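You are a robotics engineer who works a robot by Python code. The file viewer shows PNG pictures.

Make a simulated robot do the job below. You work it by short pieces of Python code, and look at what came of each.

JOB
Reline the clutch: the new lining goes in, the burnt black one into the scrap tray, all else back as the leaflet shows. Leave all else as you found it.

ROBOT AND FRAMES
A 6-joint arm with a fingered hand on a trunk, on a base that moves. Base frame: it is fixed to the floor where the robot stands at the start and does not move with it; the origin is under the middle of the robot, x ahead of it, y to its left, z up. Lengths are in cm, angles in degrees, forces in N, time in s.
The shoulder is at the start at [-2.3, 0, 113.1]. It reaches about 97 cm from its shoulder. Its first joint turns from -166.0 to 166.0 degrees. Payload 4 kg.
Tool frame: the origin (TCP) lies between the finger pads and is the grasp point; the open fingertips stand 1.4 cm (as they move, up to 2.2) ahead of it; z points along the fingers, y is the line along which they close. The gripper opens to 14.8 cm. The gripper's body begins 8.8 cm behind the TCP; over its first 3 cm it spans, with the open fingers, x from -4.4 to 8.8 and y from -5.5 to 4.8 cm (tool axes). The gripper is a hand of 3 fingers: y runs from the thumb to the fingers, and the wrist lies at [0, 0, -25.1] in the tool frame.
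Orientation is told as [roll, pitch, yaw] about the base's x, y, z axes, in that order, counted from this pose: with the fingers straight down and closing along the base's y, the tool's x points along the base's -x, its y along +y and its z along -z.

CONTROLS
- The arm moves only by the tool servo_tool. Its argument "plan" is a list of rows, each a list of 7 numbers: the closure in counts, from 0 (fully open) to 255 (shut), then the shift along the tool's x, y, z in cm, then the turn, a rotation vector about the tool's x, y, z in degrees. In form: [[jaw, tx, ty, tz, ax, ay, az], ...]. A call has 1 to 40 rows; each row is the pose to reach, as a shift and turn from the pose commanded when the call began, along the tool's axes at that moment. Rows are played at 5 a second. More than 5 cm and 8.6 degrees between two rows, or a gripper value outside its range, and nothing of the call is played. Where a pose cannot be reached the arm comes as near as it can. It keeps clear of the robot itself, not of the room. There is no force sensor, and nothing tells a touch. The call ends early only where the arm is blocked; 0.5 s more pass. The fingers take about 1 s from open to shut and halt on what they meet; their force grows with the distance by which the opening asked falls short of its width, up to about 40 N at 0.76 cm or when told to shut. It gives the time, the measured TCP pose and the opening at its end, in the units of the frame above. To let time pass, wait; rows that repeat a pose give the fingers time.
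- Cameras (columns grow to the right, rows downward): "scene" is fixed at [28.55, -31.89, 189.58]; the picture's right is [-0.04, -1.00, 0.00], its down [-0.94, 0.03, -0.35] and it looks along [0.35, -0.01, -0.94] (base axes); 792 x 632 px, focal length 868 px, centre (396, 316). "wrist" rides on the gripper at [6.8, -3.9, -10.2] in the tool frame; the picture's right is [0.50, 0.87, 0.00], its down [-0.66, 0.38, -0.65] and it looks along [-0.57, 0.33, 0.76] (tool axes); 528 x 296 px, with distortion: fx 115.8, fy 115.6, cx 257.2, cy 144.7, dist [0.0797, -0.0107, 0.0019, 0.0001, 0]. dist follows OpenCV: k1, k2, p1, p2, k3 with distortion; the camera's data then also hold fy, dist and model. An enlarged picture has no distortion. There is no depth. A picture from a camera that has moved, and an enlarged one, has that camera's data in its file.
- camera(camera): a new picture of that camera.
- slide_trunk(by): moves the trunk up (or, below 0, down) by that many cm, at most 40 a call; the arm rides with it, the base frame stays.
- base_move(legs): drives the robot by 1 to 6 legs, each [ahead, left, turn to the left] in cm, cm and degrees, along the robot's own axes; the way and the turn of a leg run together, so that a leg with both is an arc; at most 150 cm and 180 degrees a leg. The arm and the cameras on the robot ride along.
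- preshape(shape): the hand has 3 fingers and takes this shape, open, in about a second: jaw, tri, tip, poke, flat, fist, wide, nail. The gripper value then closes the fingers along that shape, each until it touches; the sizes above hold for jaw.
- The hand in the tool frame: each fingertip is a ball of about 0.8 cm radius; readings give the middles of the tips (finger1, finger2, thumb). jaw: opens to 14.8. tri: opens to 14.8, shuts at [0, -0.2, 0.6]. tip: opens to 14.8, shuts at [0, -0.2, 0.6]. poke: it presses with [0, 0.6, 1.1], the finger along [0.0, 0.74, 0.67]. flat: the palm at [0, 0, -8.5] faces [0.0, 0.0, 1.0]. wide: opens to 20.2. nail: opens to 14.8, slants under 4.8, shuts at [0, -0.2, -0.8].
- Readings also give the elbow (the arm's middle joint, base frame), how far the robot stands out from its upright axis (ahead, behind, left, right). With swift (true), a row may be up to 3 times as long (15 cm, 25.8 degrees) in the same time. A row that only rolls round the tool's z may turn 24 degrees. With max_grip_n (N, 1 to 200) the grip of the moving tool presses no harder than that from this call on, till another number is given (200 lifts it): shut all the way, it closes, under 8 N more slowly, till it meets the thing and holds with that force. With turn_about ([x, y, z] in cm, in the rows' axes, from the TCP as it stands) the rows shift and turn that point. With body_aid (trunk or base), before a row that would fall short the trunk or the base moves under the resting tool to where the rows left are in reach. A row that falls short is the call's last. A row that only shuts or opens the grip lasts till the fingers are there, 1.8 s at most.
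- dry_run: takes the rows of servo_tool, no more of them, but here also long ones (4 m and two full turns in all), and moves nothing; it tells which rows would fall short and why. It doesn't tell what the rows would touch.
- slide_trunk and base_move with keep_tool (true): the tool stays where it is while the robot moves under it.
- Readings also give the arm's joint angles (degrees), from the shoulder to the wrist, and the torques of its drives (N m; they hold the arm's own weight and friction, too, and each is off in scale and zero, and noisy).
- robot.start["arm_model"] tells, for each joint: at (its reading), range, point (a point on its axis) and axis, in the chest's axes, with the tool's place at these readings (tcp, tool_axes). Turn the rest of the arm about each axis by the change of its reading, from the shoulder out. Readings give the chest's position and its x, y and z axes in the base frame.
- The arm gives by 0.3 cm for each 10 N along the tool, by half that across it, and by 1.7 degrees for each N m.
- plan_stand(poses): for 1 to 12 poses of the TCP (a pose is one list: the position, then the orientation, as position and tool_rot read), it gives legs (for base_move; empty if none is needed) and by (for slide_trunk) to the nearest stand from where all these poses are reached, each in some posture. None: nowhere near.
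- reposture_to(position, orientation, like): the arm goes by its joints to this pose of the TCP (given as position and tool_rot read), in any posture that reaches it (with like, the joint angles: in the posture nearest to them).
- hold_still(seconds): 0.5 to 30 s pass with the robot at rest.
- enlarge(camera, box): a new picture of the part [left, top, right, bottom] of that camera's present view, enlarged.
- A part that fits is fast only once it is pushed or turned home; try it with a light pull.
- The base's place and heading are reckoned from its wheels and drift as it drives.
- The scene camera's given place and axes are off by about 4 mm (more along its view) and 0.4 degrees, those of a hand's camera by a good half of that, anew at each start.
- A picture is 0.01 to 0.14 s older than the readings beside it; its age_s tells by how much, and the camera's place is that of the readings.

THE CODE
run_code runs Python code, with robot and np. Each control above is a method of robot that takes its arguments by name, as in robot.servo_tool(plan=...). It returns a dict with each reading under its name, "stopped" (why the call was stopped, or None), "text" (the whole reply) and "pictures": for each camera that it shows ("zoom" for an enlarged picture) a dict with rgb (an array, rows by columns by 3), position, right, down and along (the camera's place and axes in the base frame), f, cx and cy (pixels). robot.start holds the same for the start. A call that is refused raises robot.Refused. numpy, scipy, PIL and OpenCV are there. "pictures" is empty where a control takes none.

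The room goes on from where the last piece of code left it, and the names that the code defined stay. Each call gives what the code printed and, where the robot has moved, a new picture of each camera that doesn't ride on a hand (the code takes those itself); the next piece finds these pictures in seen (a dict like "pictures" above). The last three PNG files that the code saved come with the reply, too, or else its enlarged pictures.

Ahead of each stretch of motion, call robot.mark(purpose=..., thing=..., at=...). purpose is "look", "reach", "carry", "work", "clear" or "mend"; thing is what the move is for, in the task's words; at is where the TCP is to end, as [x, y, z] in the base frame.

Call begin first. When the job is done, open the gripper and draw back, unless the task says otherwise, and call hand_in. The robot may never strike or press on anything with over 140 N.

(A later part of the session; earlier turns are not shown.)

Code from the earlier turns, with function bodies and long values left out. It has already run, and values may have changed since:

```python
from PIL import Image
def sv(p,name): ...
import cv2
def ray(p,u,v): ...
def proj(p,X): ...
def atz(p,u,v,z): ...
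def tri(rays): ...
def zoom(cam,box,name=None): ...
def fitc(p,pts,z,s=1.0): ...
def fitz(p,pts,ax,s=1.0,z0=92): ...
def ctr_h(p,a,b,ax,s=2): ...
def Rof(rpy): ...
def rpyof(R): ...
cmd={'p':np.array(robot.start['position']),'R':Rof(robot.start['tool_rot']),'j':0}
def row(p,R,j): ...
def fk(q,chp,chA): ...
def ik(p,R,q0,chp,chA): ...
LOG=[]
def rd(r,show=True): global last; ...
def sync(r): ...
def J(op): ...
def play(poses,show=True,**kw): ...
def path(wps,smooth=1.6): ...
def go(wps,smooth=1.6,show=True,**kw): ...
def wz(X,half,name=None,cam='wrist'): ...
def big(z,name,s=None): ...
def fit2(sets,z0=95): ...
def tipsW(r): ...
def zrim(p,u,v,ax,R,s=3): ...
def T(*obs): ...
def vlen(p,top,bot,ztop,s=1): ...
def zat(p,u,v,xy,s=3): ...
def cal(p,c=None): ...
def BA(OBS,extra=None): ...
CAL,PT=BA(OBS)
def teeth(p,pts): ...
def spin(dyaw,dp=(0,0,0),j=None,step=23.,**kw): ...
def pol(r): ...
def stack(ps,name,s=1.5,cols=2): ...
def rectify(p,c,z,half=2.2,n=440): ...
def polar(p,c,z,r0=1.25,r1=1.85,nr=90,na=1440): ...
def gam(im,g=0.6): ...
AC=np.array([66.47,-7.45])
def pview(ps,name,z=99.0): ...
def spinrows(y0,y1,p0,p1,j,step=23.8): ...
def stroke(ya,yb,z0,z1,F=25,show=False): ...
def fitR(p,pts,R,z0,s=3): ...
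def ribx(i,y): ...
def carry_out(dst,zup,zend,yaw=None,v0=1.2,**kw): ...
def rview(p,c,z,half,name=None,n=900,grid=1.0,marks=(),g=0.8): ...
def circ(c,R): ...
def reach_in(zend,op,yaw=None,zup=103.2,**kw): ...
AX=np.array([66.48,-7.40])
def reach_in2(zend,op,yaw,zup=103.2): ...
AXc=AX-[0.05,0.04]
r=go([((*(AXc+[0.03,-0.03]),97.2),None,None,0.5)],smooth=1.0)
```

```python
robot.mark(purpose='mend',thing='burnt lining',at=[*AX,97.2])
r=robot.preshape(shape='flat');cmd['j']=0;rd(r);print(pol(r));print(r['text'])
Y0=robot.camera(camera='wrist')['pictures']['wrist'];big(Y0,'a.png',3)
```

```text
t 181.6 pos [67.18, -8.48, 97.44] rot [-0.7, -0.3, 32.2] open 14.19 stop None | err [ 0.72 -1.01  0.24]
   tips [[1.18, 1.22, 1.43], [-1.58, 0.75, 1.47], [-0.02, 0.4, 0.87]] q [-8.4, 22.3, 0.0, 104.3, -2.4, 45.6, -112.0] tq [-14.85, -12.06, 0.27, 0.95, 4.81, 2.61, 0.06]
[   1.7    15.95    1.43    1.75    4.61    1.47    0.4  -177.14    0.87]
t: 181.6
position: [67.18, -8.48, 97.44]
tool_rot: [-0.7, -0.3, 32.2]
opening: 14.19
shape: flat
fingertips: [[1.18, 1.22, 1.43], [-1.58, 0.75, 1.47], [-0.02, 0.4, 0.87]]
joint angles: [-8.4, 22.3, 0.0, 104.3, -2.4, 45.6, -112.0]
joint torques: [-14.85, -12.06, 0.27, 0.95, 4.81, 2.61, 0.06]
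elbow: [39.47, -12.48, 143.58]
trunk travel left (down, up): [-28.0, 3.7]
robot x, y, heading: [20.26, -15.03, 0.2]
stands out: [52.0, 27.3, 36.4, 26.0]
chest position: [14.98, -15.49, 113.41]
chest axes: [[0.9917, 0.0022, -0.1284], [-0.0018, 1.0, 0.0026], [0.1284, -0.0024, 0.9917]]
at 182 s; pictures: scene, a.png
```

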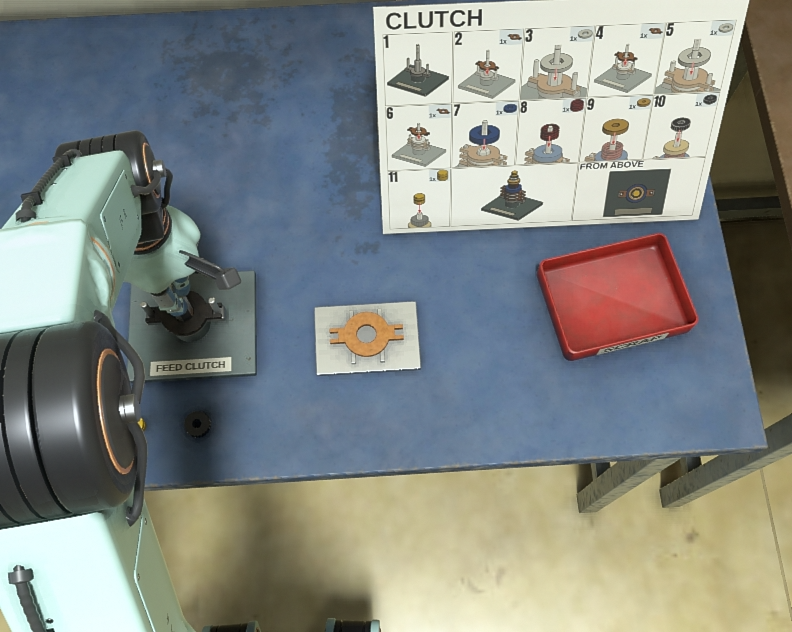

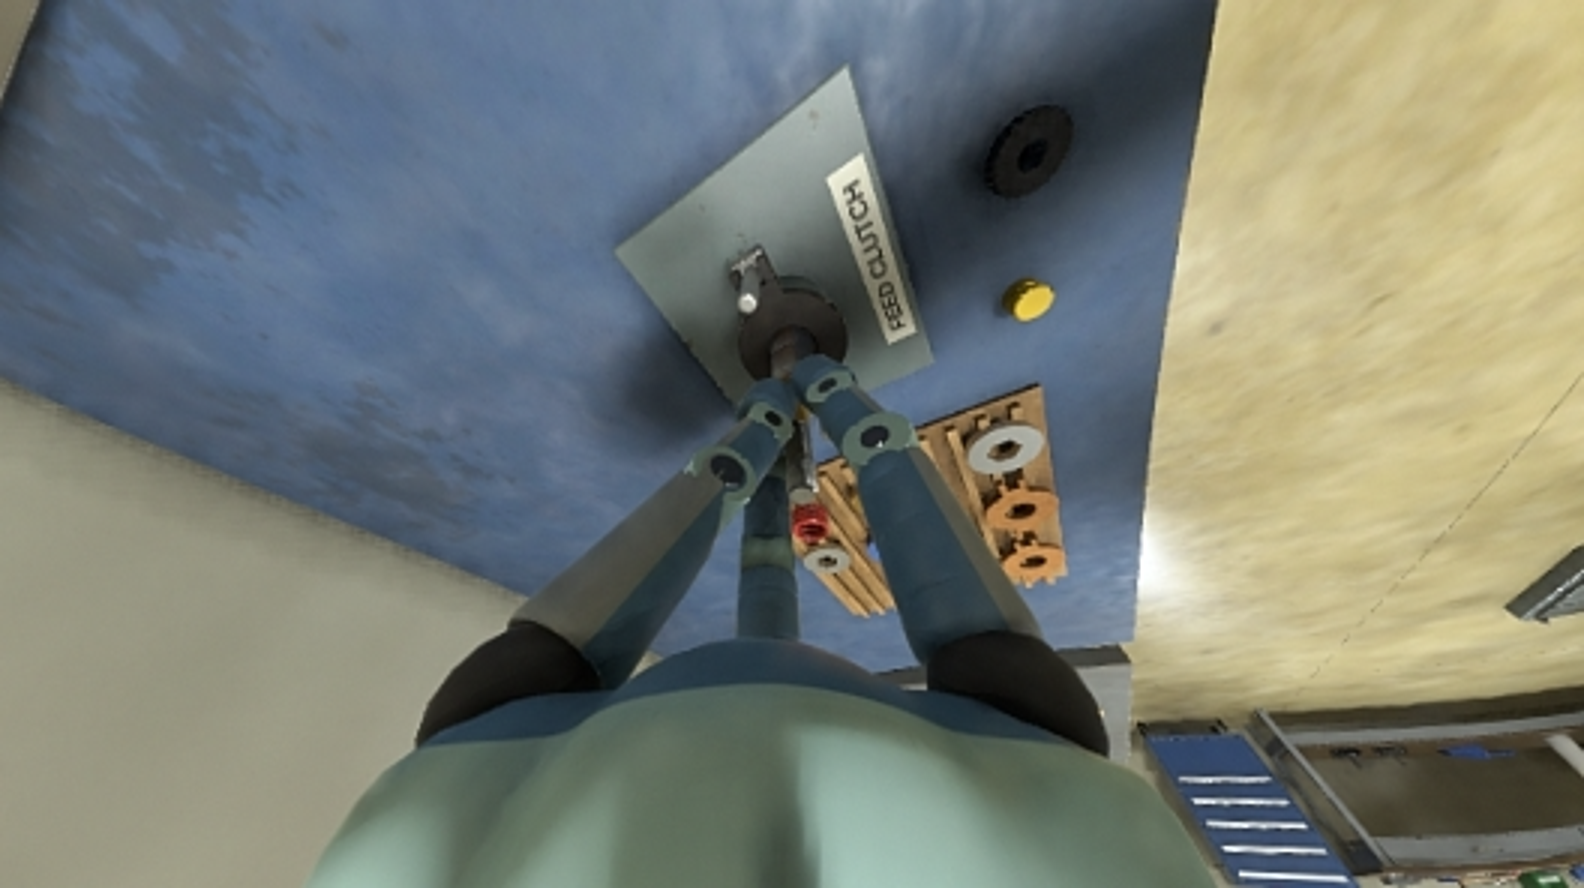

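```python
robot.mark(purpose="mend", thing="burnt lining", at=[66.5,-7.45,97.2])
r=robot.preshape(shape='jaw')
cmd['j']=0
print(r['text'])
print(cmd)
```

```text
t: 182.5
position: [66.57, -7.41, 97.2]
tool_rot: [-0.2, 0.0, 32.2]
opening: 14.71
shape: jaw
fingertips: [[6.69, 3.91, 0.8], [-6.73, 3.97, 0.73], [-0.04, -8.05, 0.7]]
joint angles: [-9.1, 22.4, 0.0, 104.8, -1.9, 45.6, -111.8]
joint torques: [0.54, -16.82, 0.01, -6.13, 0.13, 0.15, -0.08]
elbow: [39.54, -12.54, 143.66]
trunk travel left (down, up): [-28.0, 3.7]
robot x, y, heading: [20.22, -14.98, 0.3]
stands out: [51.9, 27.4, 36.7, 26.0]
chest position: [14.83, -15.13, 113.38]
chest axes: [[0.9919, 0.0035, -0.1273], [-0.0035, 1.0, 0.0003], [0.1273, 0.0001, 0.9919]]
{'p': array([66.46, -7.47, 97.2 ]), 'R': array([[-0.85, -0.53,  0.  ],
       [-0.53,  0.85,  0.  ],
       [ 0.  ,  0.  , -1.  ]]), 'j': 0, 'yaw': np.float64(32.1)}
at 182 s; pictures: scene
```

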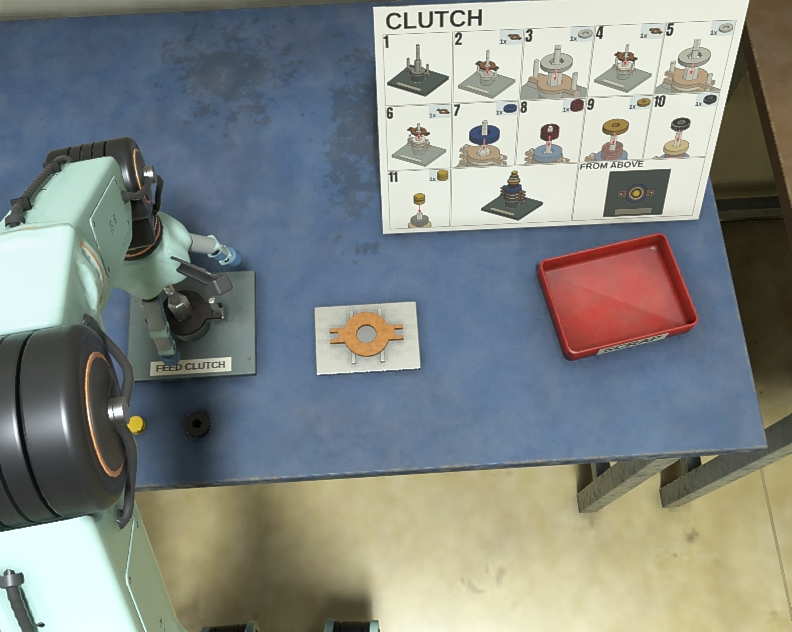

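```python
rd(r)
print([ (l['t'],l['robot x, y, heading']) for l in LOG[-12:]] if 'robot x, y, heading' in LOG[-1] else LOG[-1].keys())
X0=robot.camera(camera='wrist')['pictures']['wrist']; big(X0,'a.png')
X1=wz((66.47,-7.46,90.4),70,'b.png')
```

```text
t 182.5 pos [66.57, -7.41, 97.2] rot [-0.2, 0.0, 32.2] open 14.71 stop None | err [ 0.11  0.06 -0.  ]
   tips [[6.69, 3.91, 0.8], [-6.73, 3.97, 0.73], [-0.04, -8.05, 0.7]] q [-9.1, 22.4, 0.0, 104.8, -1.9, 45.6, -111.8] tq [0.54, -16.82, 0.01, -6.13, 0.13, 0.15, -0.08]
[(153.0, [20.47, -15.18, 0.3]), (157.1, [20.47, -15.18, 0.3]), (158.8, [20.47, -15.18, 0.3]), (160.7, [20.47, -15.18, 0.3]), (164.1, [20.47, -15.18, 0.3]), (165.0, [20.47, -15.18, 0.3]), (168.8, [20.47, -15.18, 0.3]), (170.1, [20.47, -15.18, 0.3]), (171.6, [20.47, -15.18, 0.3]), (180.7, [20.47, -15.18, 0.3]), (181.6, [20.26, -15.03, 0.2]), (182.5, [20.22, -14.98, 0.3])]
at 182 s; pictures: a.png, b.png
```

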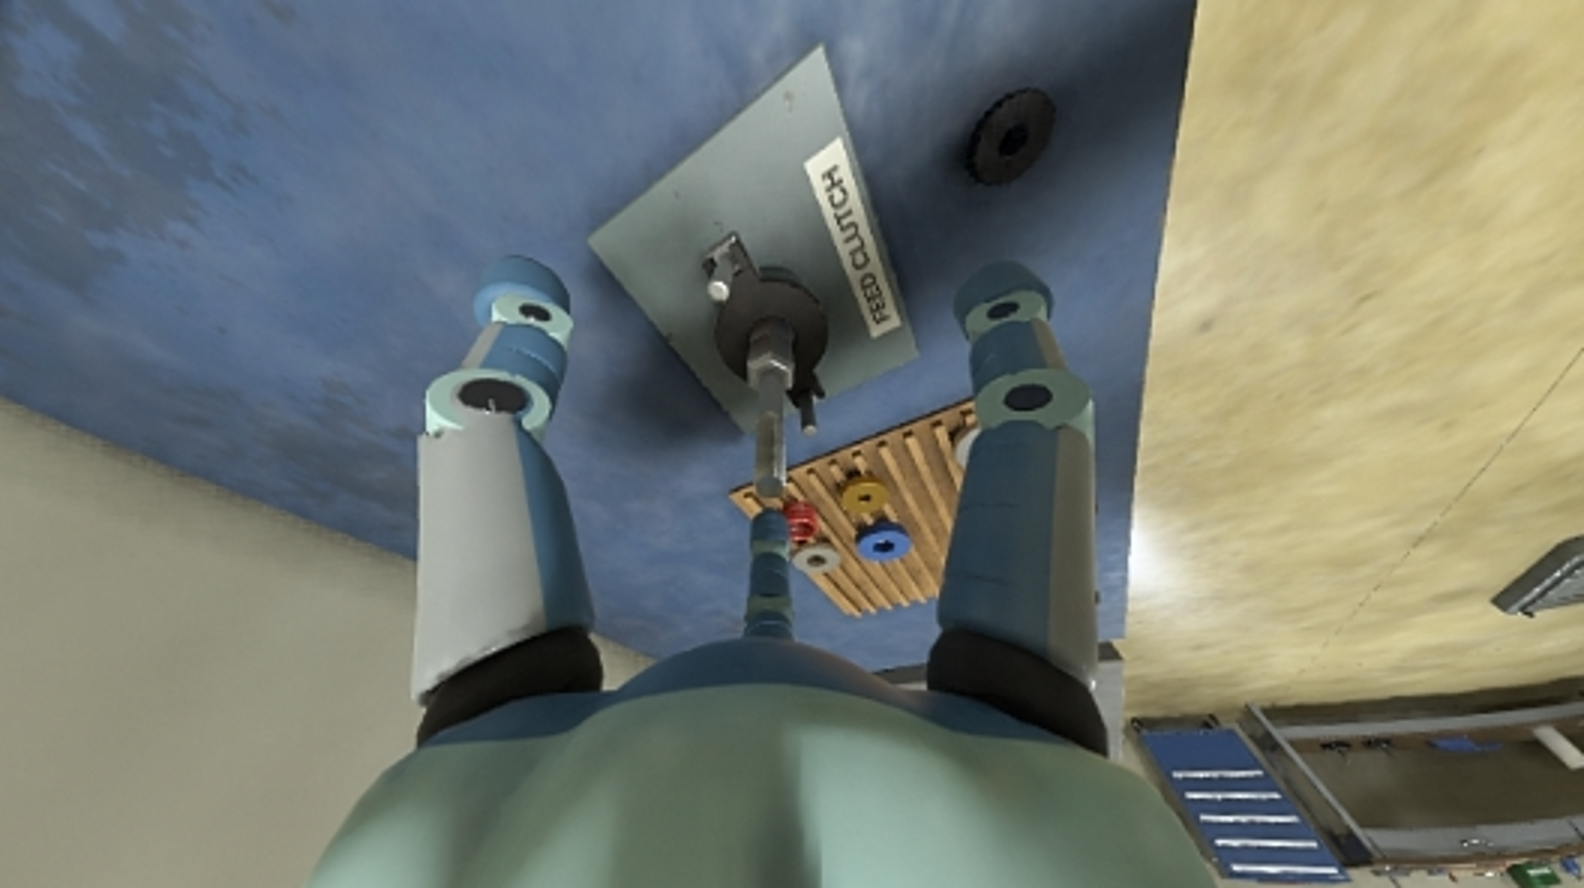

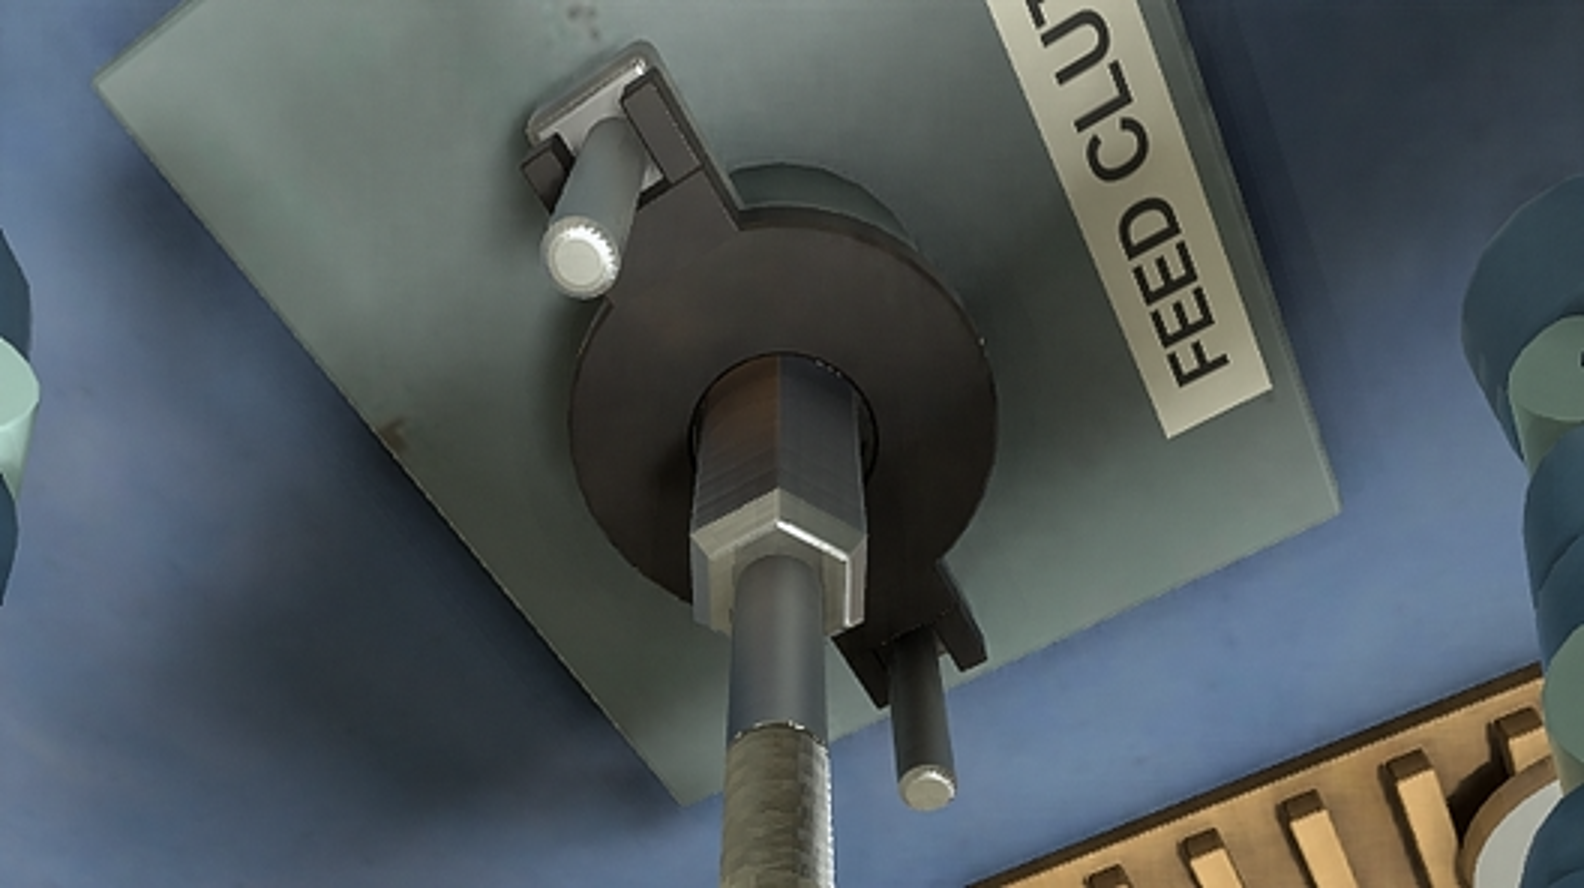

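```python
def over(p,curves,name,s=3):
    im=cv2.resize(p['rgb'],None,fx=s,fy=s,interpolation=cv2.INTER_CUBIC);im=np.ascontiguousarray(gam(im,0.8))
    q=cal(p)
    for c in curves:
        uv=proj(q,c)*s
        cv2.polylines(im,[np.round(uv*16).astype(np.int32)],False,(0,255,0),1,cv2.LINE_AA,4)
    Image.fromarray(im).save(name)
def c3(c,R,z): 
    k=circ(c,R);return np.c_[k,np.full(len(k),z)]
print(AC,AX,CAL)
over(X1,[c3(AC,2.9,90.4),c3(AC,1.28,90.4),c3((66.33,-3.51),0.38,93.5),c3((66.63,-11.49),0.38,93.5),c3(AC,0.5,94.2)],'b.png')
print(T((cal(X1),582,258,3),(cal(X1),582,258,3)) if 0 else '')
print(atz(cal(X1),581/3,258/3,93.5),atz(cal(X1),927/3,790/3,93.5))
for l in LOG[-14:]: print(l['t'],l['position'],l['tool_rot'],l.get('shape'),l['opening'],pol(l),l['joint torques'])
```

```text
[66.47 -7.45] [66.48 -7.4 ] [ 0.03 -0.11 -0.11  0.11  0.04  0.15]

[ 66.68 -11.59  93.5 ] [66.42 -3.55 93.5 ]
147.5 [66.53, -7.43, 92.34] [-0.2, -0.1, 32.1] jaw 5.47 [3.5  1.69 0.52 3.39 0.49 0.52 3.49 0.98 0.48] [-0.64, -17.56, 0.06, -5.15, 0.06, 0.11, 0.03]
152.0 [56.04, 18.74, 87.45] [-0.2, -0.1, 32.1] jaw 5.45 [ 3.44 -0.15  0.47  3.39  0.49  0.52  3.49  0.98  0.48] [-2.05, -19.61, 0.09, -4.8, 0.04, 0.07, -0.02]
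153.0 [55.86, 18.78, 87.51] [-0.2, -0.1, 32.1] jaw 6.41 [ 3.95 -0.9   0.62  3.96  0.2   0.53  3.87  0.3   0.53] [-0.73, -19.65, 0.57, -5.12, -0.24, -0.07, -0.05]
157.1 [66.62, -7.34, 91.92] [-0.2, -0.1, 32.1] jaw 6.68 [ 4.21  0.22  0.62  3.98 -0.37  0.49  4.12  0.14  0.55] [0.3, -17.76, -0.04, -5.2, 0.07, 0.03, 0.01]
158.8 [66.56, -7.34, 91.98] [-0.2, -0.1, 32.1] jaw 4.78 [3.1  1.28 0.69 3.21 0.08 0.6  3.13 0.18 0.59] [0.27, -17.03, 0.09, -4.63, 0.06, 0.11, -0.19]
160.7 [66.69, -7.42, 96.33] [-0.2, -0.1, 32.1] jaw 4.83 [3.14 0.65 0.47 3.14 1.23 0.47 3.08 0.74 0.46] [-0.06, -17.73, 0.36, -5.62, 0.08, 0.11, -0.05]
164.1 [56.5, 9.92, 87.53] [-0.2, -0.1, 32.2] jaw 4.78 [3.16 0.37 0.67 3.25 1.31 0.58 3.08 0.74 0.46] [-0.92, -17.69, 0.19, -4.61, -0.01, 0.03, -0.01]
165.0 [56.48, 9.91, 87.54] [-0.2, -0.1, 32.2] jaw 6.19 [ 3.87 -1.45  0.62  3.85  0.11  0.63  3.9  -0.29  0.57] [-0.94, -18.1, 0.08, -3.49, 0.09, -0.06, -0.12]
168.8 [66.45, -7.59, 91.7] [-0.2, -0.2, 32.1] jaw 7.04 [ 4.3   0.14  0.64  4.3  -1.21  0.65  4.33 -0.66  0.57] [0.16, -11.93, 0.26, -3.13, 0.01, -0.11, -0.07]
170.1 [66.44, -7.59, 91.73] [-0.3, -0.2, 32.2] jaw 5.31 [ 3.24  0.45  0.55  3.32  1.58  0.49  3.31 -0.87  0.45] [0.22, -12.8, 0.68, -2.87, 0.04, 0.07, -0.11]
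171.6 [66.39, -7.38, 93.26] [-0.1, 0.0, 32.3] jaw 4.61 [ 2.94 -0.91  0.48  2.98  1.97  0.52  2.68 -0.21  0.42] [0.39, -17.83, 0.12, -6.32, -0.2, -0.32, 0.02]
180.7 [66.44, -7.54, 97.18] [-0.2, 0.0, 32.2] jaw 0.42 [ 1.17 -4.09  0.71  1.26  0.59  0.68  1.12  0.    0.59] [-0.14, -16.72, 0.3, -5.98, -0.01, 0.11, -0.03]
181.6 [67.18, -8.48, 97.44] [-0.7, -0.3, 32.2] flat 14.19 [   1.7    15.95    1.43    1.75    4.61    1.47    0.4  -177.14    0.87] [-14.85, -12.06, 0.27, 0.95, 4.81, 2.61, 0.06]
182.5 [66.57, -7.41, 97.2] [-0.2, 0.0, 32.2] jaw 14.71 [ 7.75  0.3   0.8   7.81 -0.54  0.73  8.05 -0.28  0.7 ] [0.54, -16.82, 0.01, -6.13, 0.13, 0.15, -0.08]
at 182 s; pictures: b.png
```

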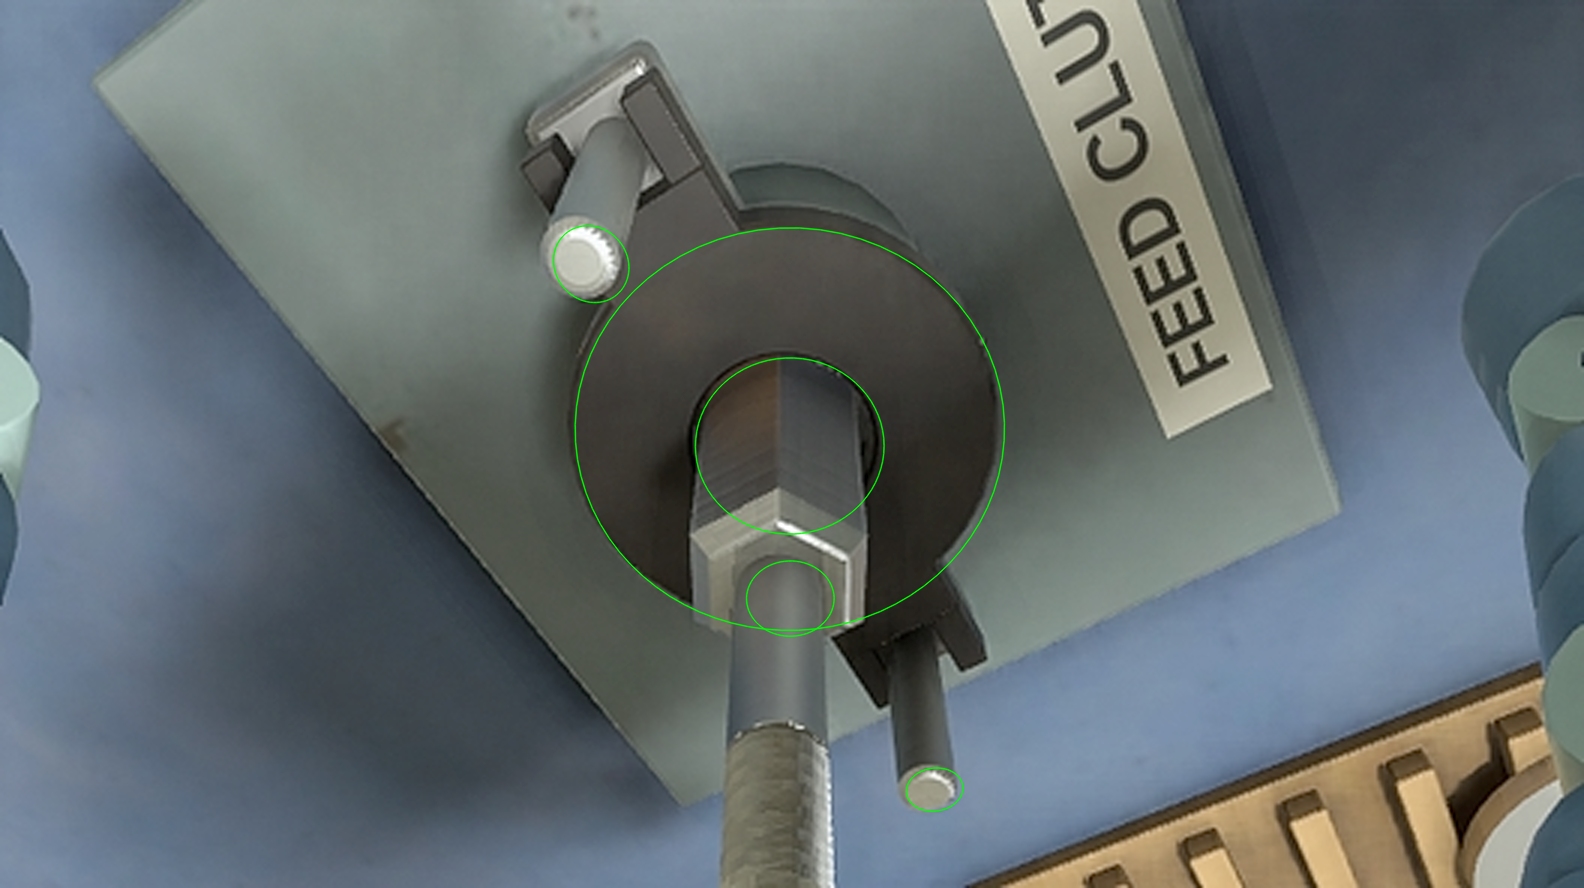

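```python
RPY=[24,0,37.0];Rt=Rof(RPY)
far=np.array([-np.sin(np.radians(37)),np.cos(np.radians(37))])
Mw=np.r_[np.array([66.47,-7.45])+0.25*far,90.22]
Pt=Mw-Rt@np.array([0,2.0,0.7]);print(Pt)
wps=[((Pt[0]-0.15,Pt[1]+0.2,Pt[2]+3.2),RPY,J(8.3),2.0),(Pt,None,None,1.0)]
P,_=path(wps)
def fingers(op):
    rho=0.5*op+0.76;out=[]
    for a in (30,150,-90):
        e=np.array([np.cos(np.radians(a)),np.sin(np.radians(a)),0])
        k=[e*rho+[0,0,0.7],e*(0.6*rho+3.0)+[0,0,-3.6],e*3.8+[0,0,-8.8]]
        out.append(np.vstack([np.linspace(k[0],k[1],10),np.linspace(k[1],k[2],10)]))
    return out
th=np.radians(2.1);ey=np.array([-np.sin(th),np.cos(th)]);ex=np.array([np.cos(th),np.sin(th)])
obs={'spindle':(np.linspace([*AC,94],[*AC,100.5],14),0.5),'pins':(np.vstack([np.linspace([66.33,-3.51,89.7],[66.33,-3.51,93.5],8),np.linspace([66.63,-11.49,89.7],[66.63,-11.49,93.5],8)]),0.38),
 'arm':(np.array([[*(AC+ex*a+ey*b),z] for a in(-.95,0,.95) for b in np.r_[np.linspace(-4.87,-2.8,6),np.linspace(2.8,4.87,6)] for z in(89,89.7,90.4)]),0)}
def clear(p,R,op):
    o={}
    F=[p+f@R.T for f in fingers(op)]
    for n,(X,rad) in obs.items(): o[n]=[round(float(np.linalg.norm(f[:,None]-X[None],axis=2).min()-rad-1.0),1) for f in F]
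    S=(obs['spindle'][0]-p)@R;dr=np.hypot(S[:,0],S[:,1])-4.8-0.45;dz=S[:,2]+8.8
    o['body']=round(float(np.where((dr>0)&(dz>0),np.hypot(dr,dz),np.maximum(dr,dz)).min()),2);o['low']=round(min(f[:,2].min() for f in F)-0.9,2)
    return o
for p,R,j in P: print(p,clear(p,R,14.8*(1-j/255)))
for dz in (0,1,2,3): print('closed',dz,clear(Pt+[0,0,dz],Rt,5.8))
d=robot.dry_run(plan=[row(*c) for c in P]+[row(Pt+[0,0,13],Rt,100),row([67,-35,100],Rof([12,0,25]),100),row([68,-60,94],Rof([0,0,15]),100),row([68,-60,88],Rof([0,0,15]),100)]);print(d['text'])
```

```text
[67.59 -8.94 90.05]
[66.56 -7.6  96.8 ] {'spindle': [4.5, 4.5, 4.9], 'pins': [7.7, 4.1, 4.0], 'arm': [8.4, 5.8, 5.5], 'body': 5.11, 'low': np.float64(94.87)}
[66.83 -7.95 95.7 ] {'spindle': [3.5, 3.5, 5.1], 'pins': [6.3, 3.1, 3.1], 'arm': [7.0, 4.8, 3.8], 'body': 4.16, 'low': np.float64(93.02)}
[67.14 -8.35 94.45] {'spindle': [2.9, 2.9, 5.3], 'pins': [4.7, 2.1, 2.5], 'arm': [5.3, 3.8, 2.2], 'body': 3.33, 'low': np.float64(91.19)}
[67.39 -8.67 93.26] {'spindle': [3.0, 3.0, 5.4], 'pins': [3.5, 1.7, 2.1], 'arm': [3.8, 2.8, 1.5], 'body': 2.7, 'low': np.float64(89.76)}
[67.49 -8.8  92.22] {'spindle': [3.0, 3.0, 5.9], 'pins': [3.0, 1.7, 2.1], 'arm': [2.9, 2.0, 1.4], 'body': 1.92, 'low': np.float64(88.68)}
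[67.53 -8.86 91.23] {'spindle': [3.2, 3.2, 6.5], 'pins': [2.8, 1.8, 2.3], 'arm': [2.3, 1.4, 1.5], 'body': 1.06, 'low': np.float64(87.69)}
[67.58 -8.92 90.36] {'spindle': [3.2, 3.2, 7.1], 'pins': [2.6, 1.8, 2.7], 'arm': [2.1, 1.2, 1.8], 'body': 0.62, 'low': np.float64(86.83)}
[67.59 -8.94 90.05] {'spindle': [3.2, 3.2, 7.3], 'pins': [2.4, 1.9, 2.9], 'arm': [2.0, 1.2, 2.0], 'body': 0.68, 'low': np.float64(86.51)}
closed 0 {'spindle': [2.7, 2.7, 6.3], 'pins': [1.8, 1.9, 1.9], 'arm': [1.0, 0.9, 1.2], 'body': 0.68, 'low': np.float64(87.02)}
closed 1 {'spindle': [2.4, 2.4, 5.6], 'pins': [1.9, 1.9, 1.5], 'arm': [1.1, 1.0, 0.9], 'body': 0.97, 'low': np.float64(88.02)}
closed 2 {'spindle': [2.1, 2.1, 4.9], 'pins': [2.0, 1.9, 1.4], 'arm': [1.7, 1.5, 0.9], 'body': 1.83, 'low': np.float64(89.02)}
closed 3 {'spindle': [1.8, 1.8, 4.3], 'pins': [2.1, 1.9, 1.4], 'arm': [2.4, 2.3, 0.9], 'body': 2.75, 'low': np.float64(90.02)}
every row is in reach
fingertips at the last pose, as now bent (base frame): [[60.4, -58.0, 87.2], [73.6, -54.4, 87.3], [70.1, -67.9, 87.3]]
at 182 s; pictures: scene
```

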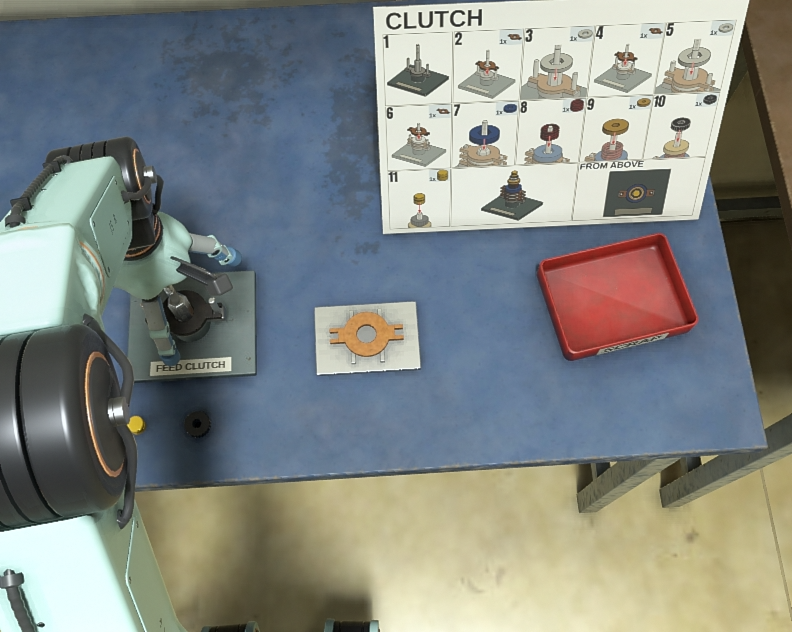

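```python
robot.mark(purpose="reach", thing="burnt lining", at=[float(x) for x in Pt])
r=go(wps,max_grip_n=6)
print(tipsW(r),pol(r))
Y0=robot.camera(camera='wrist')['pictures']['wrist']; big(Y0,'a.png')
Y1=wz((66.47,-7.46,90.4),90)
over(Y1,[c3(AC,2.9,90.4),c3(AC,1.28,90.4)],'b.png')
Y2=wz((66.47,-7.46,92),70,'c.png',cam='scene')
```

```text
t 184.4 pos [67.66, -8.92, 90.01] rot [23.9, 0.1, 37.1] open 7.96 stop None | err [ 0.07  0.02 -0.04]
   tips [[3.96, 2.38, 0.5], [-3.97, 2.34, 0.57], [-0.07, -4.91, 0.59]] q [2.1, 39.5, 0.0, 90.9, 21.5, 59.9, -142.8] tq [0.21, -21.33, 0.3, -4.73, 0.31, 0.28, -0.02]
[[ 63.07  -9.41  90.52]
 [ 69.4   -4.63  90.43]
 [ 70.28 -12.27  87.48]] [ 4.62  1.01  0.5   4.61 -0.52  0.57  4.91 -0.82  0.59]
at 184 s; pictures: scene, a.png, b.png, c.png
```

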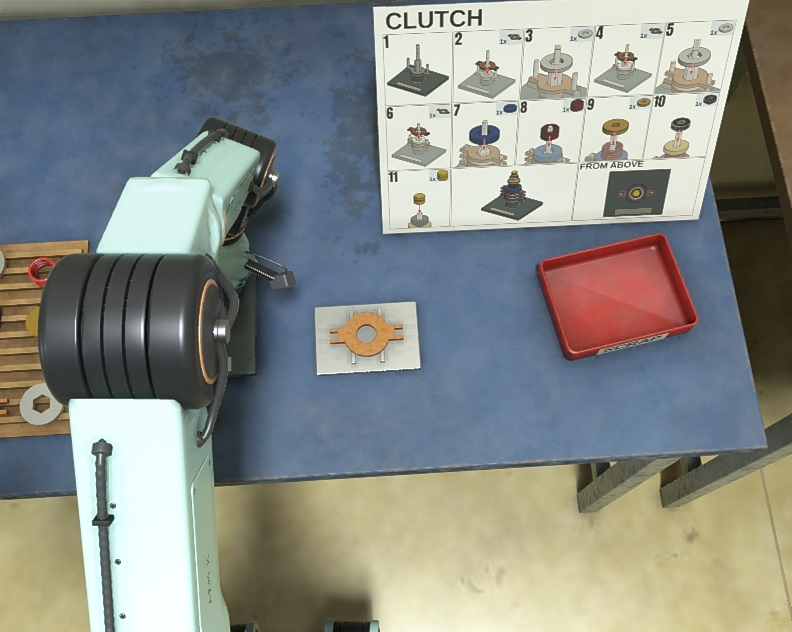

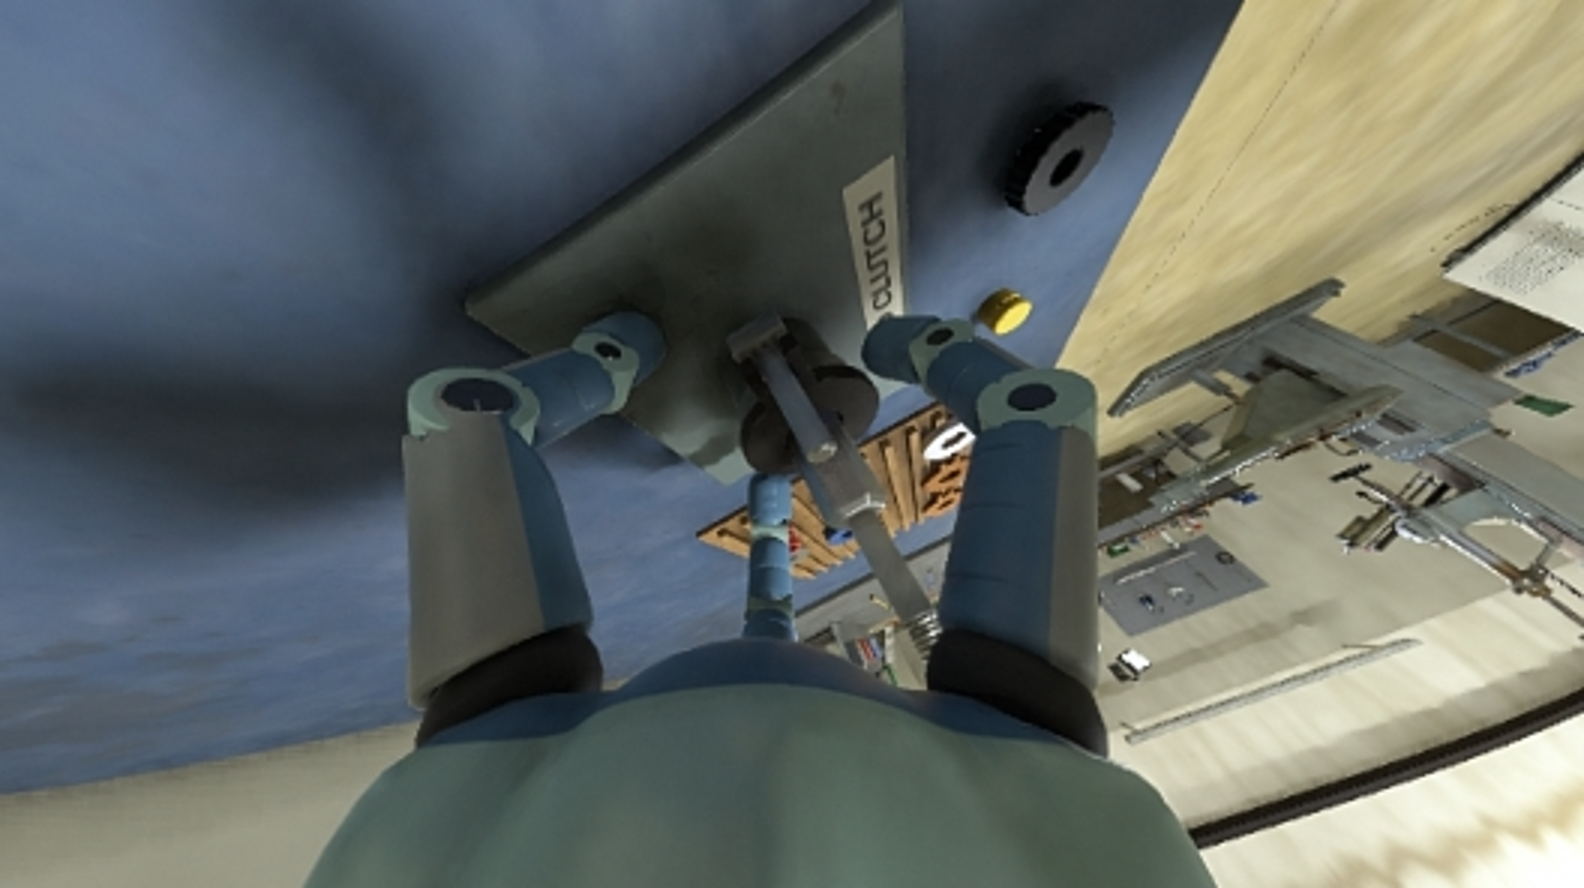

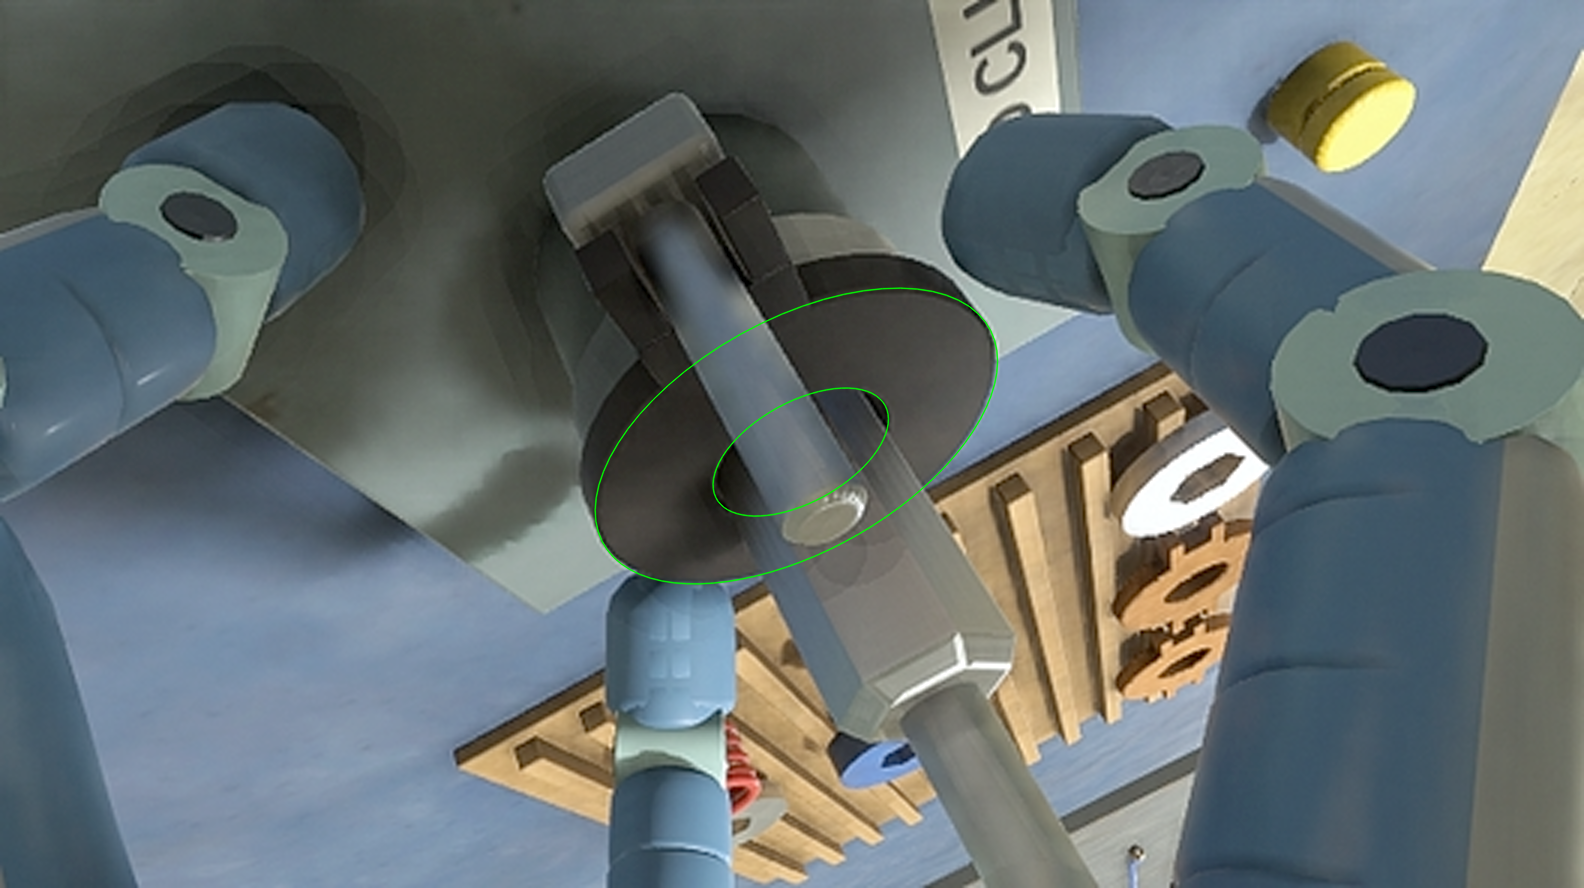

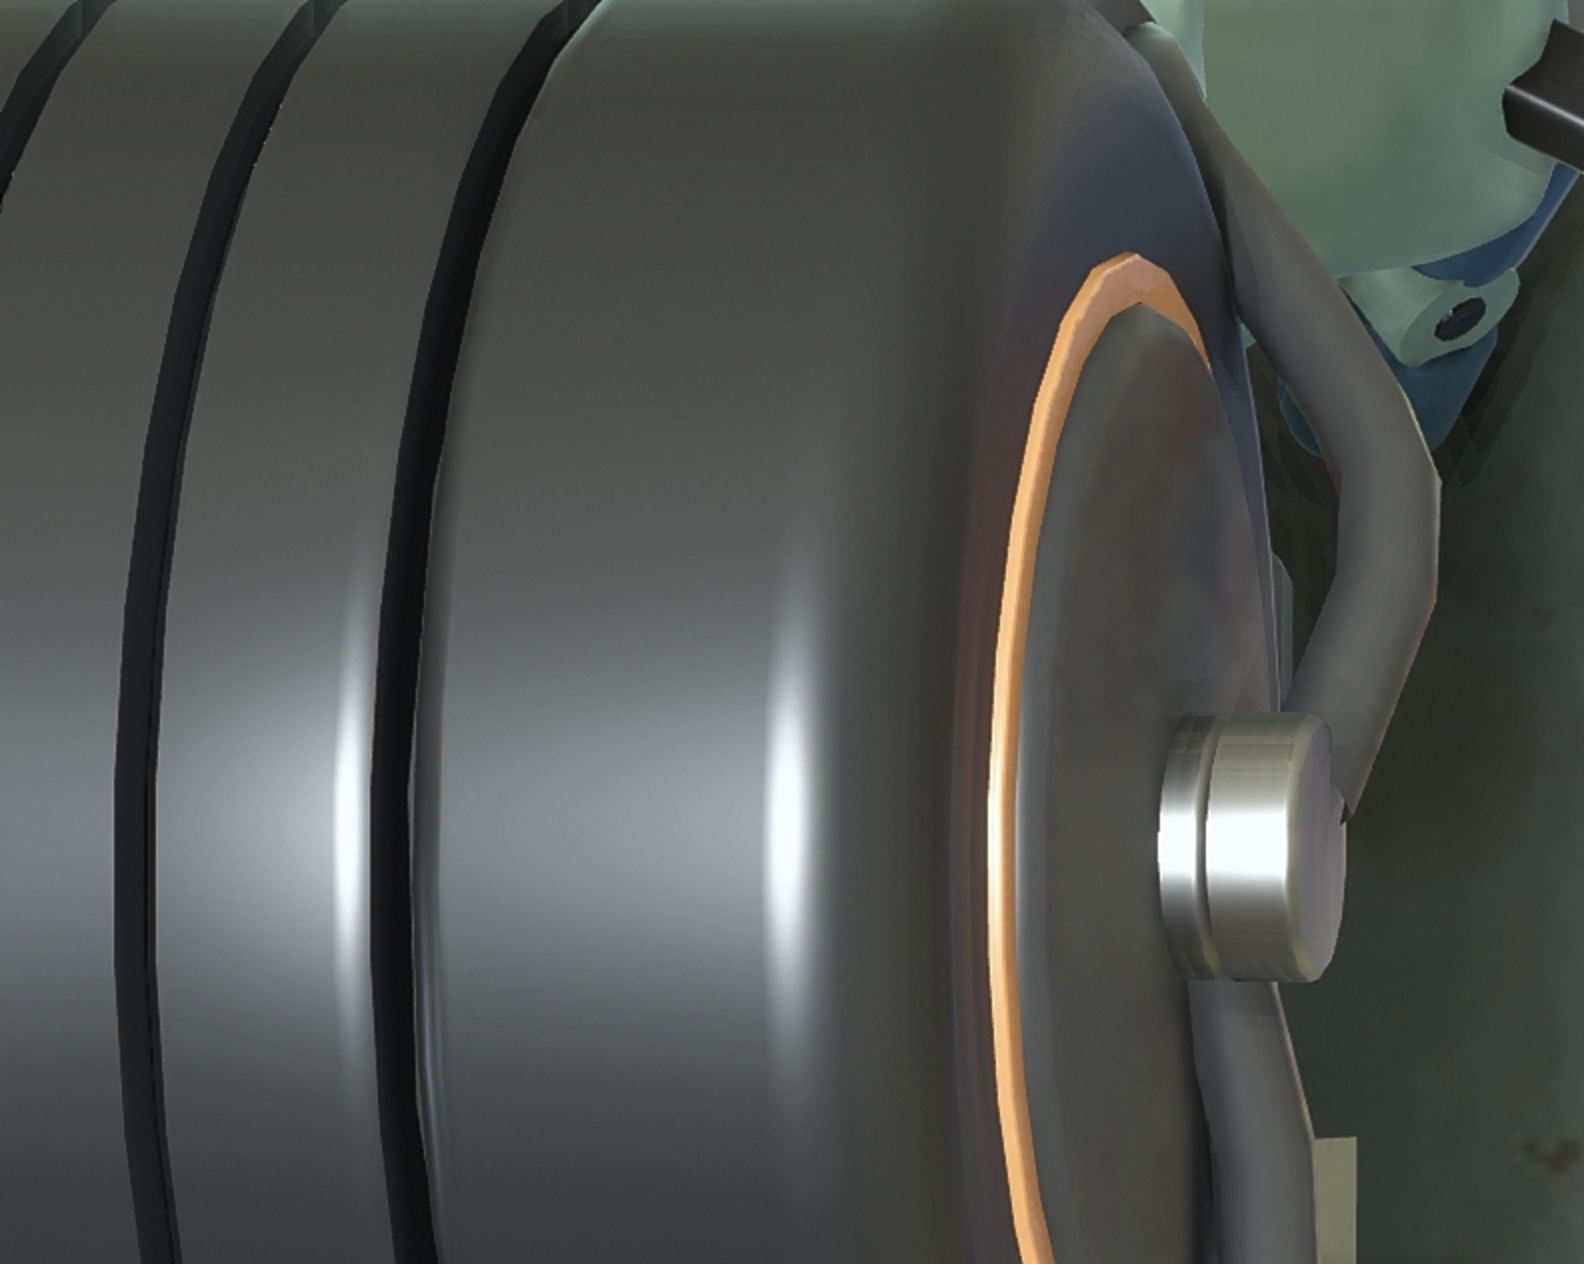

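```python
robot.mark(purpose="reach", thing="burnt lining", at=[float(x) for x in Pt])
r=play([(cmd['p'],cmd['R'],J(6.2))],max_grip_n=6)
print(tipsW(r),pol(r))
Y3=wz((66.47,-7.46,90.4),90)
over(Y3,[c3(AC,2.9,90.4),c3(AC,1.28,90.4)],'b.png')
```

```text
t 185.7 pos [67.56, -8.94, 89.99] rot [23.8, 0.1, 37.1] open 6.33 stop None | err [-0.03 -0.   -0.06]
   tips [[3.53, 2.01, 0.56], [-3.48, 2.02, 0.61], [0.0, -3.78, 0.67]] q [2.1, 39.4, 0.0, 91.0, 21.5, 59.8, -142.8] tq [0.07, -20.47, 0.09, -5.82, 0.3, 0.41, 0.02]
[[ 63.5   -9.42  90.29]
 [ 69.07  -5.17  90.24]
 [ 69.48 -11.49  87.85]] [ 4.06 -0.34  0.56  4.02 -0.13  0.61  3.78  0.    0.67]
at 186 s; pictures: scene, b.png
```

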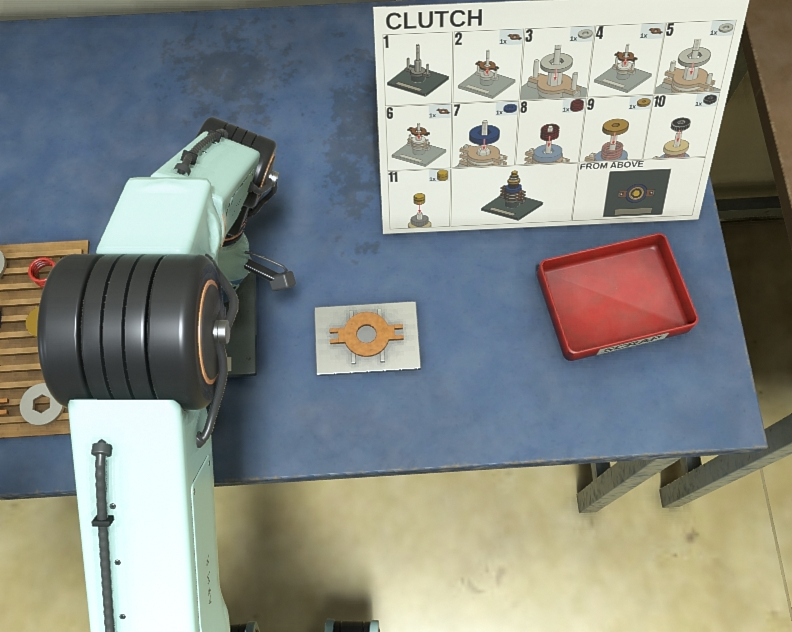

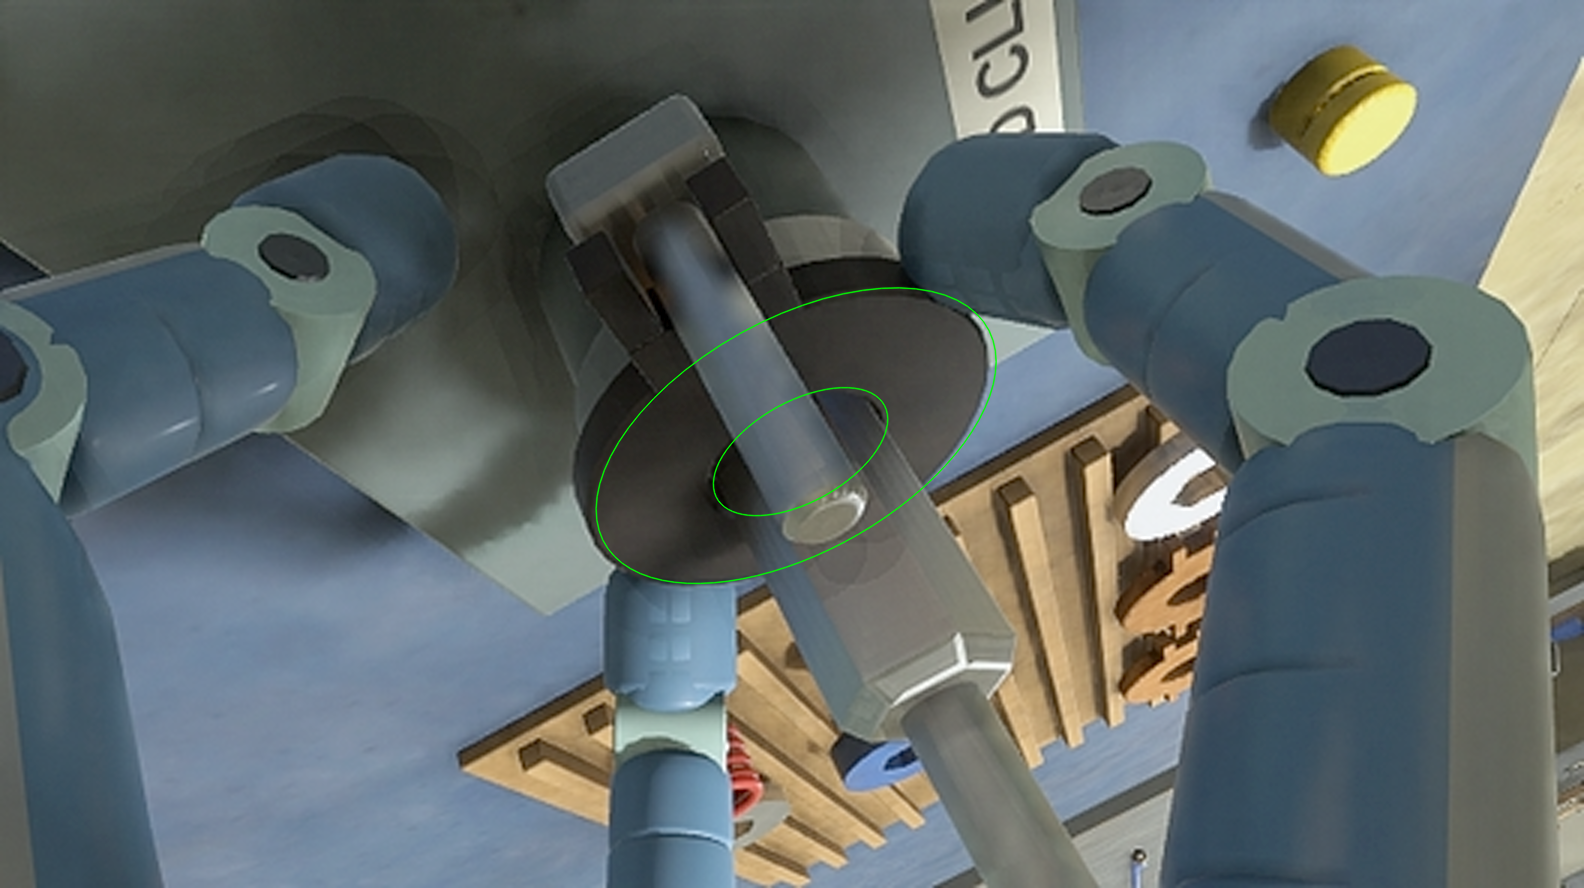

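```python
robot.mark(purpose="carry", thing="burnt lining", at=[68,-60,88])
p=cmd['p'].copy()
r=go([((*(p[:2]+0.1*far),p[2]+0.8),None,None,0.6),((*(p[:2]+0.12*far),p[2]+4.6),None,None,1.0)])
print(tipsW(r),pol(r))
Y4=wz((66.47,-7.46,95),90)
over(Y4,[c3(AC,2.9,95.0),c3(AC,1.28,95.0)],'b.png')
```

```text
t 187.6 pos [67.52, -9.01, 94.57] rot [23.8, 0.1, 37.1] open 6.35 stop None | err [ 0.   -0.17 -0.08]
   tips [[3.38, 2.03, 0.49], [-3.53, 1.88, 0.53], [-0.03, -3.89, 0.53]] q [2.1, 34.8, 0.0, 90.9, 20.6, 64.1, -140.9] tq [0.58, -20.22, 0.31, -5.82, 0.26, 0.51, -0.07]
[[ 63.59  -9.41  94.95]
 [ 69.17  -5.34  94.84]
 [ 69.56 -11.66  92.52]] [ 3.94  0.99  0.49  4.    1.96  0.53  3.89 -0.44  0.53]
at 188 s; pictures: scene, b.png
```

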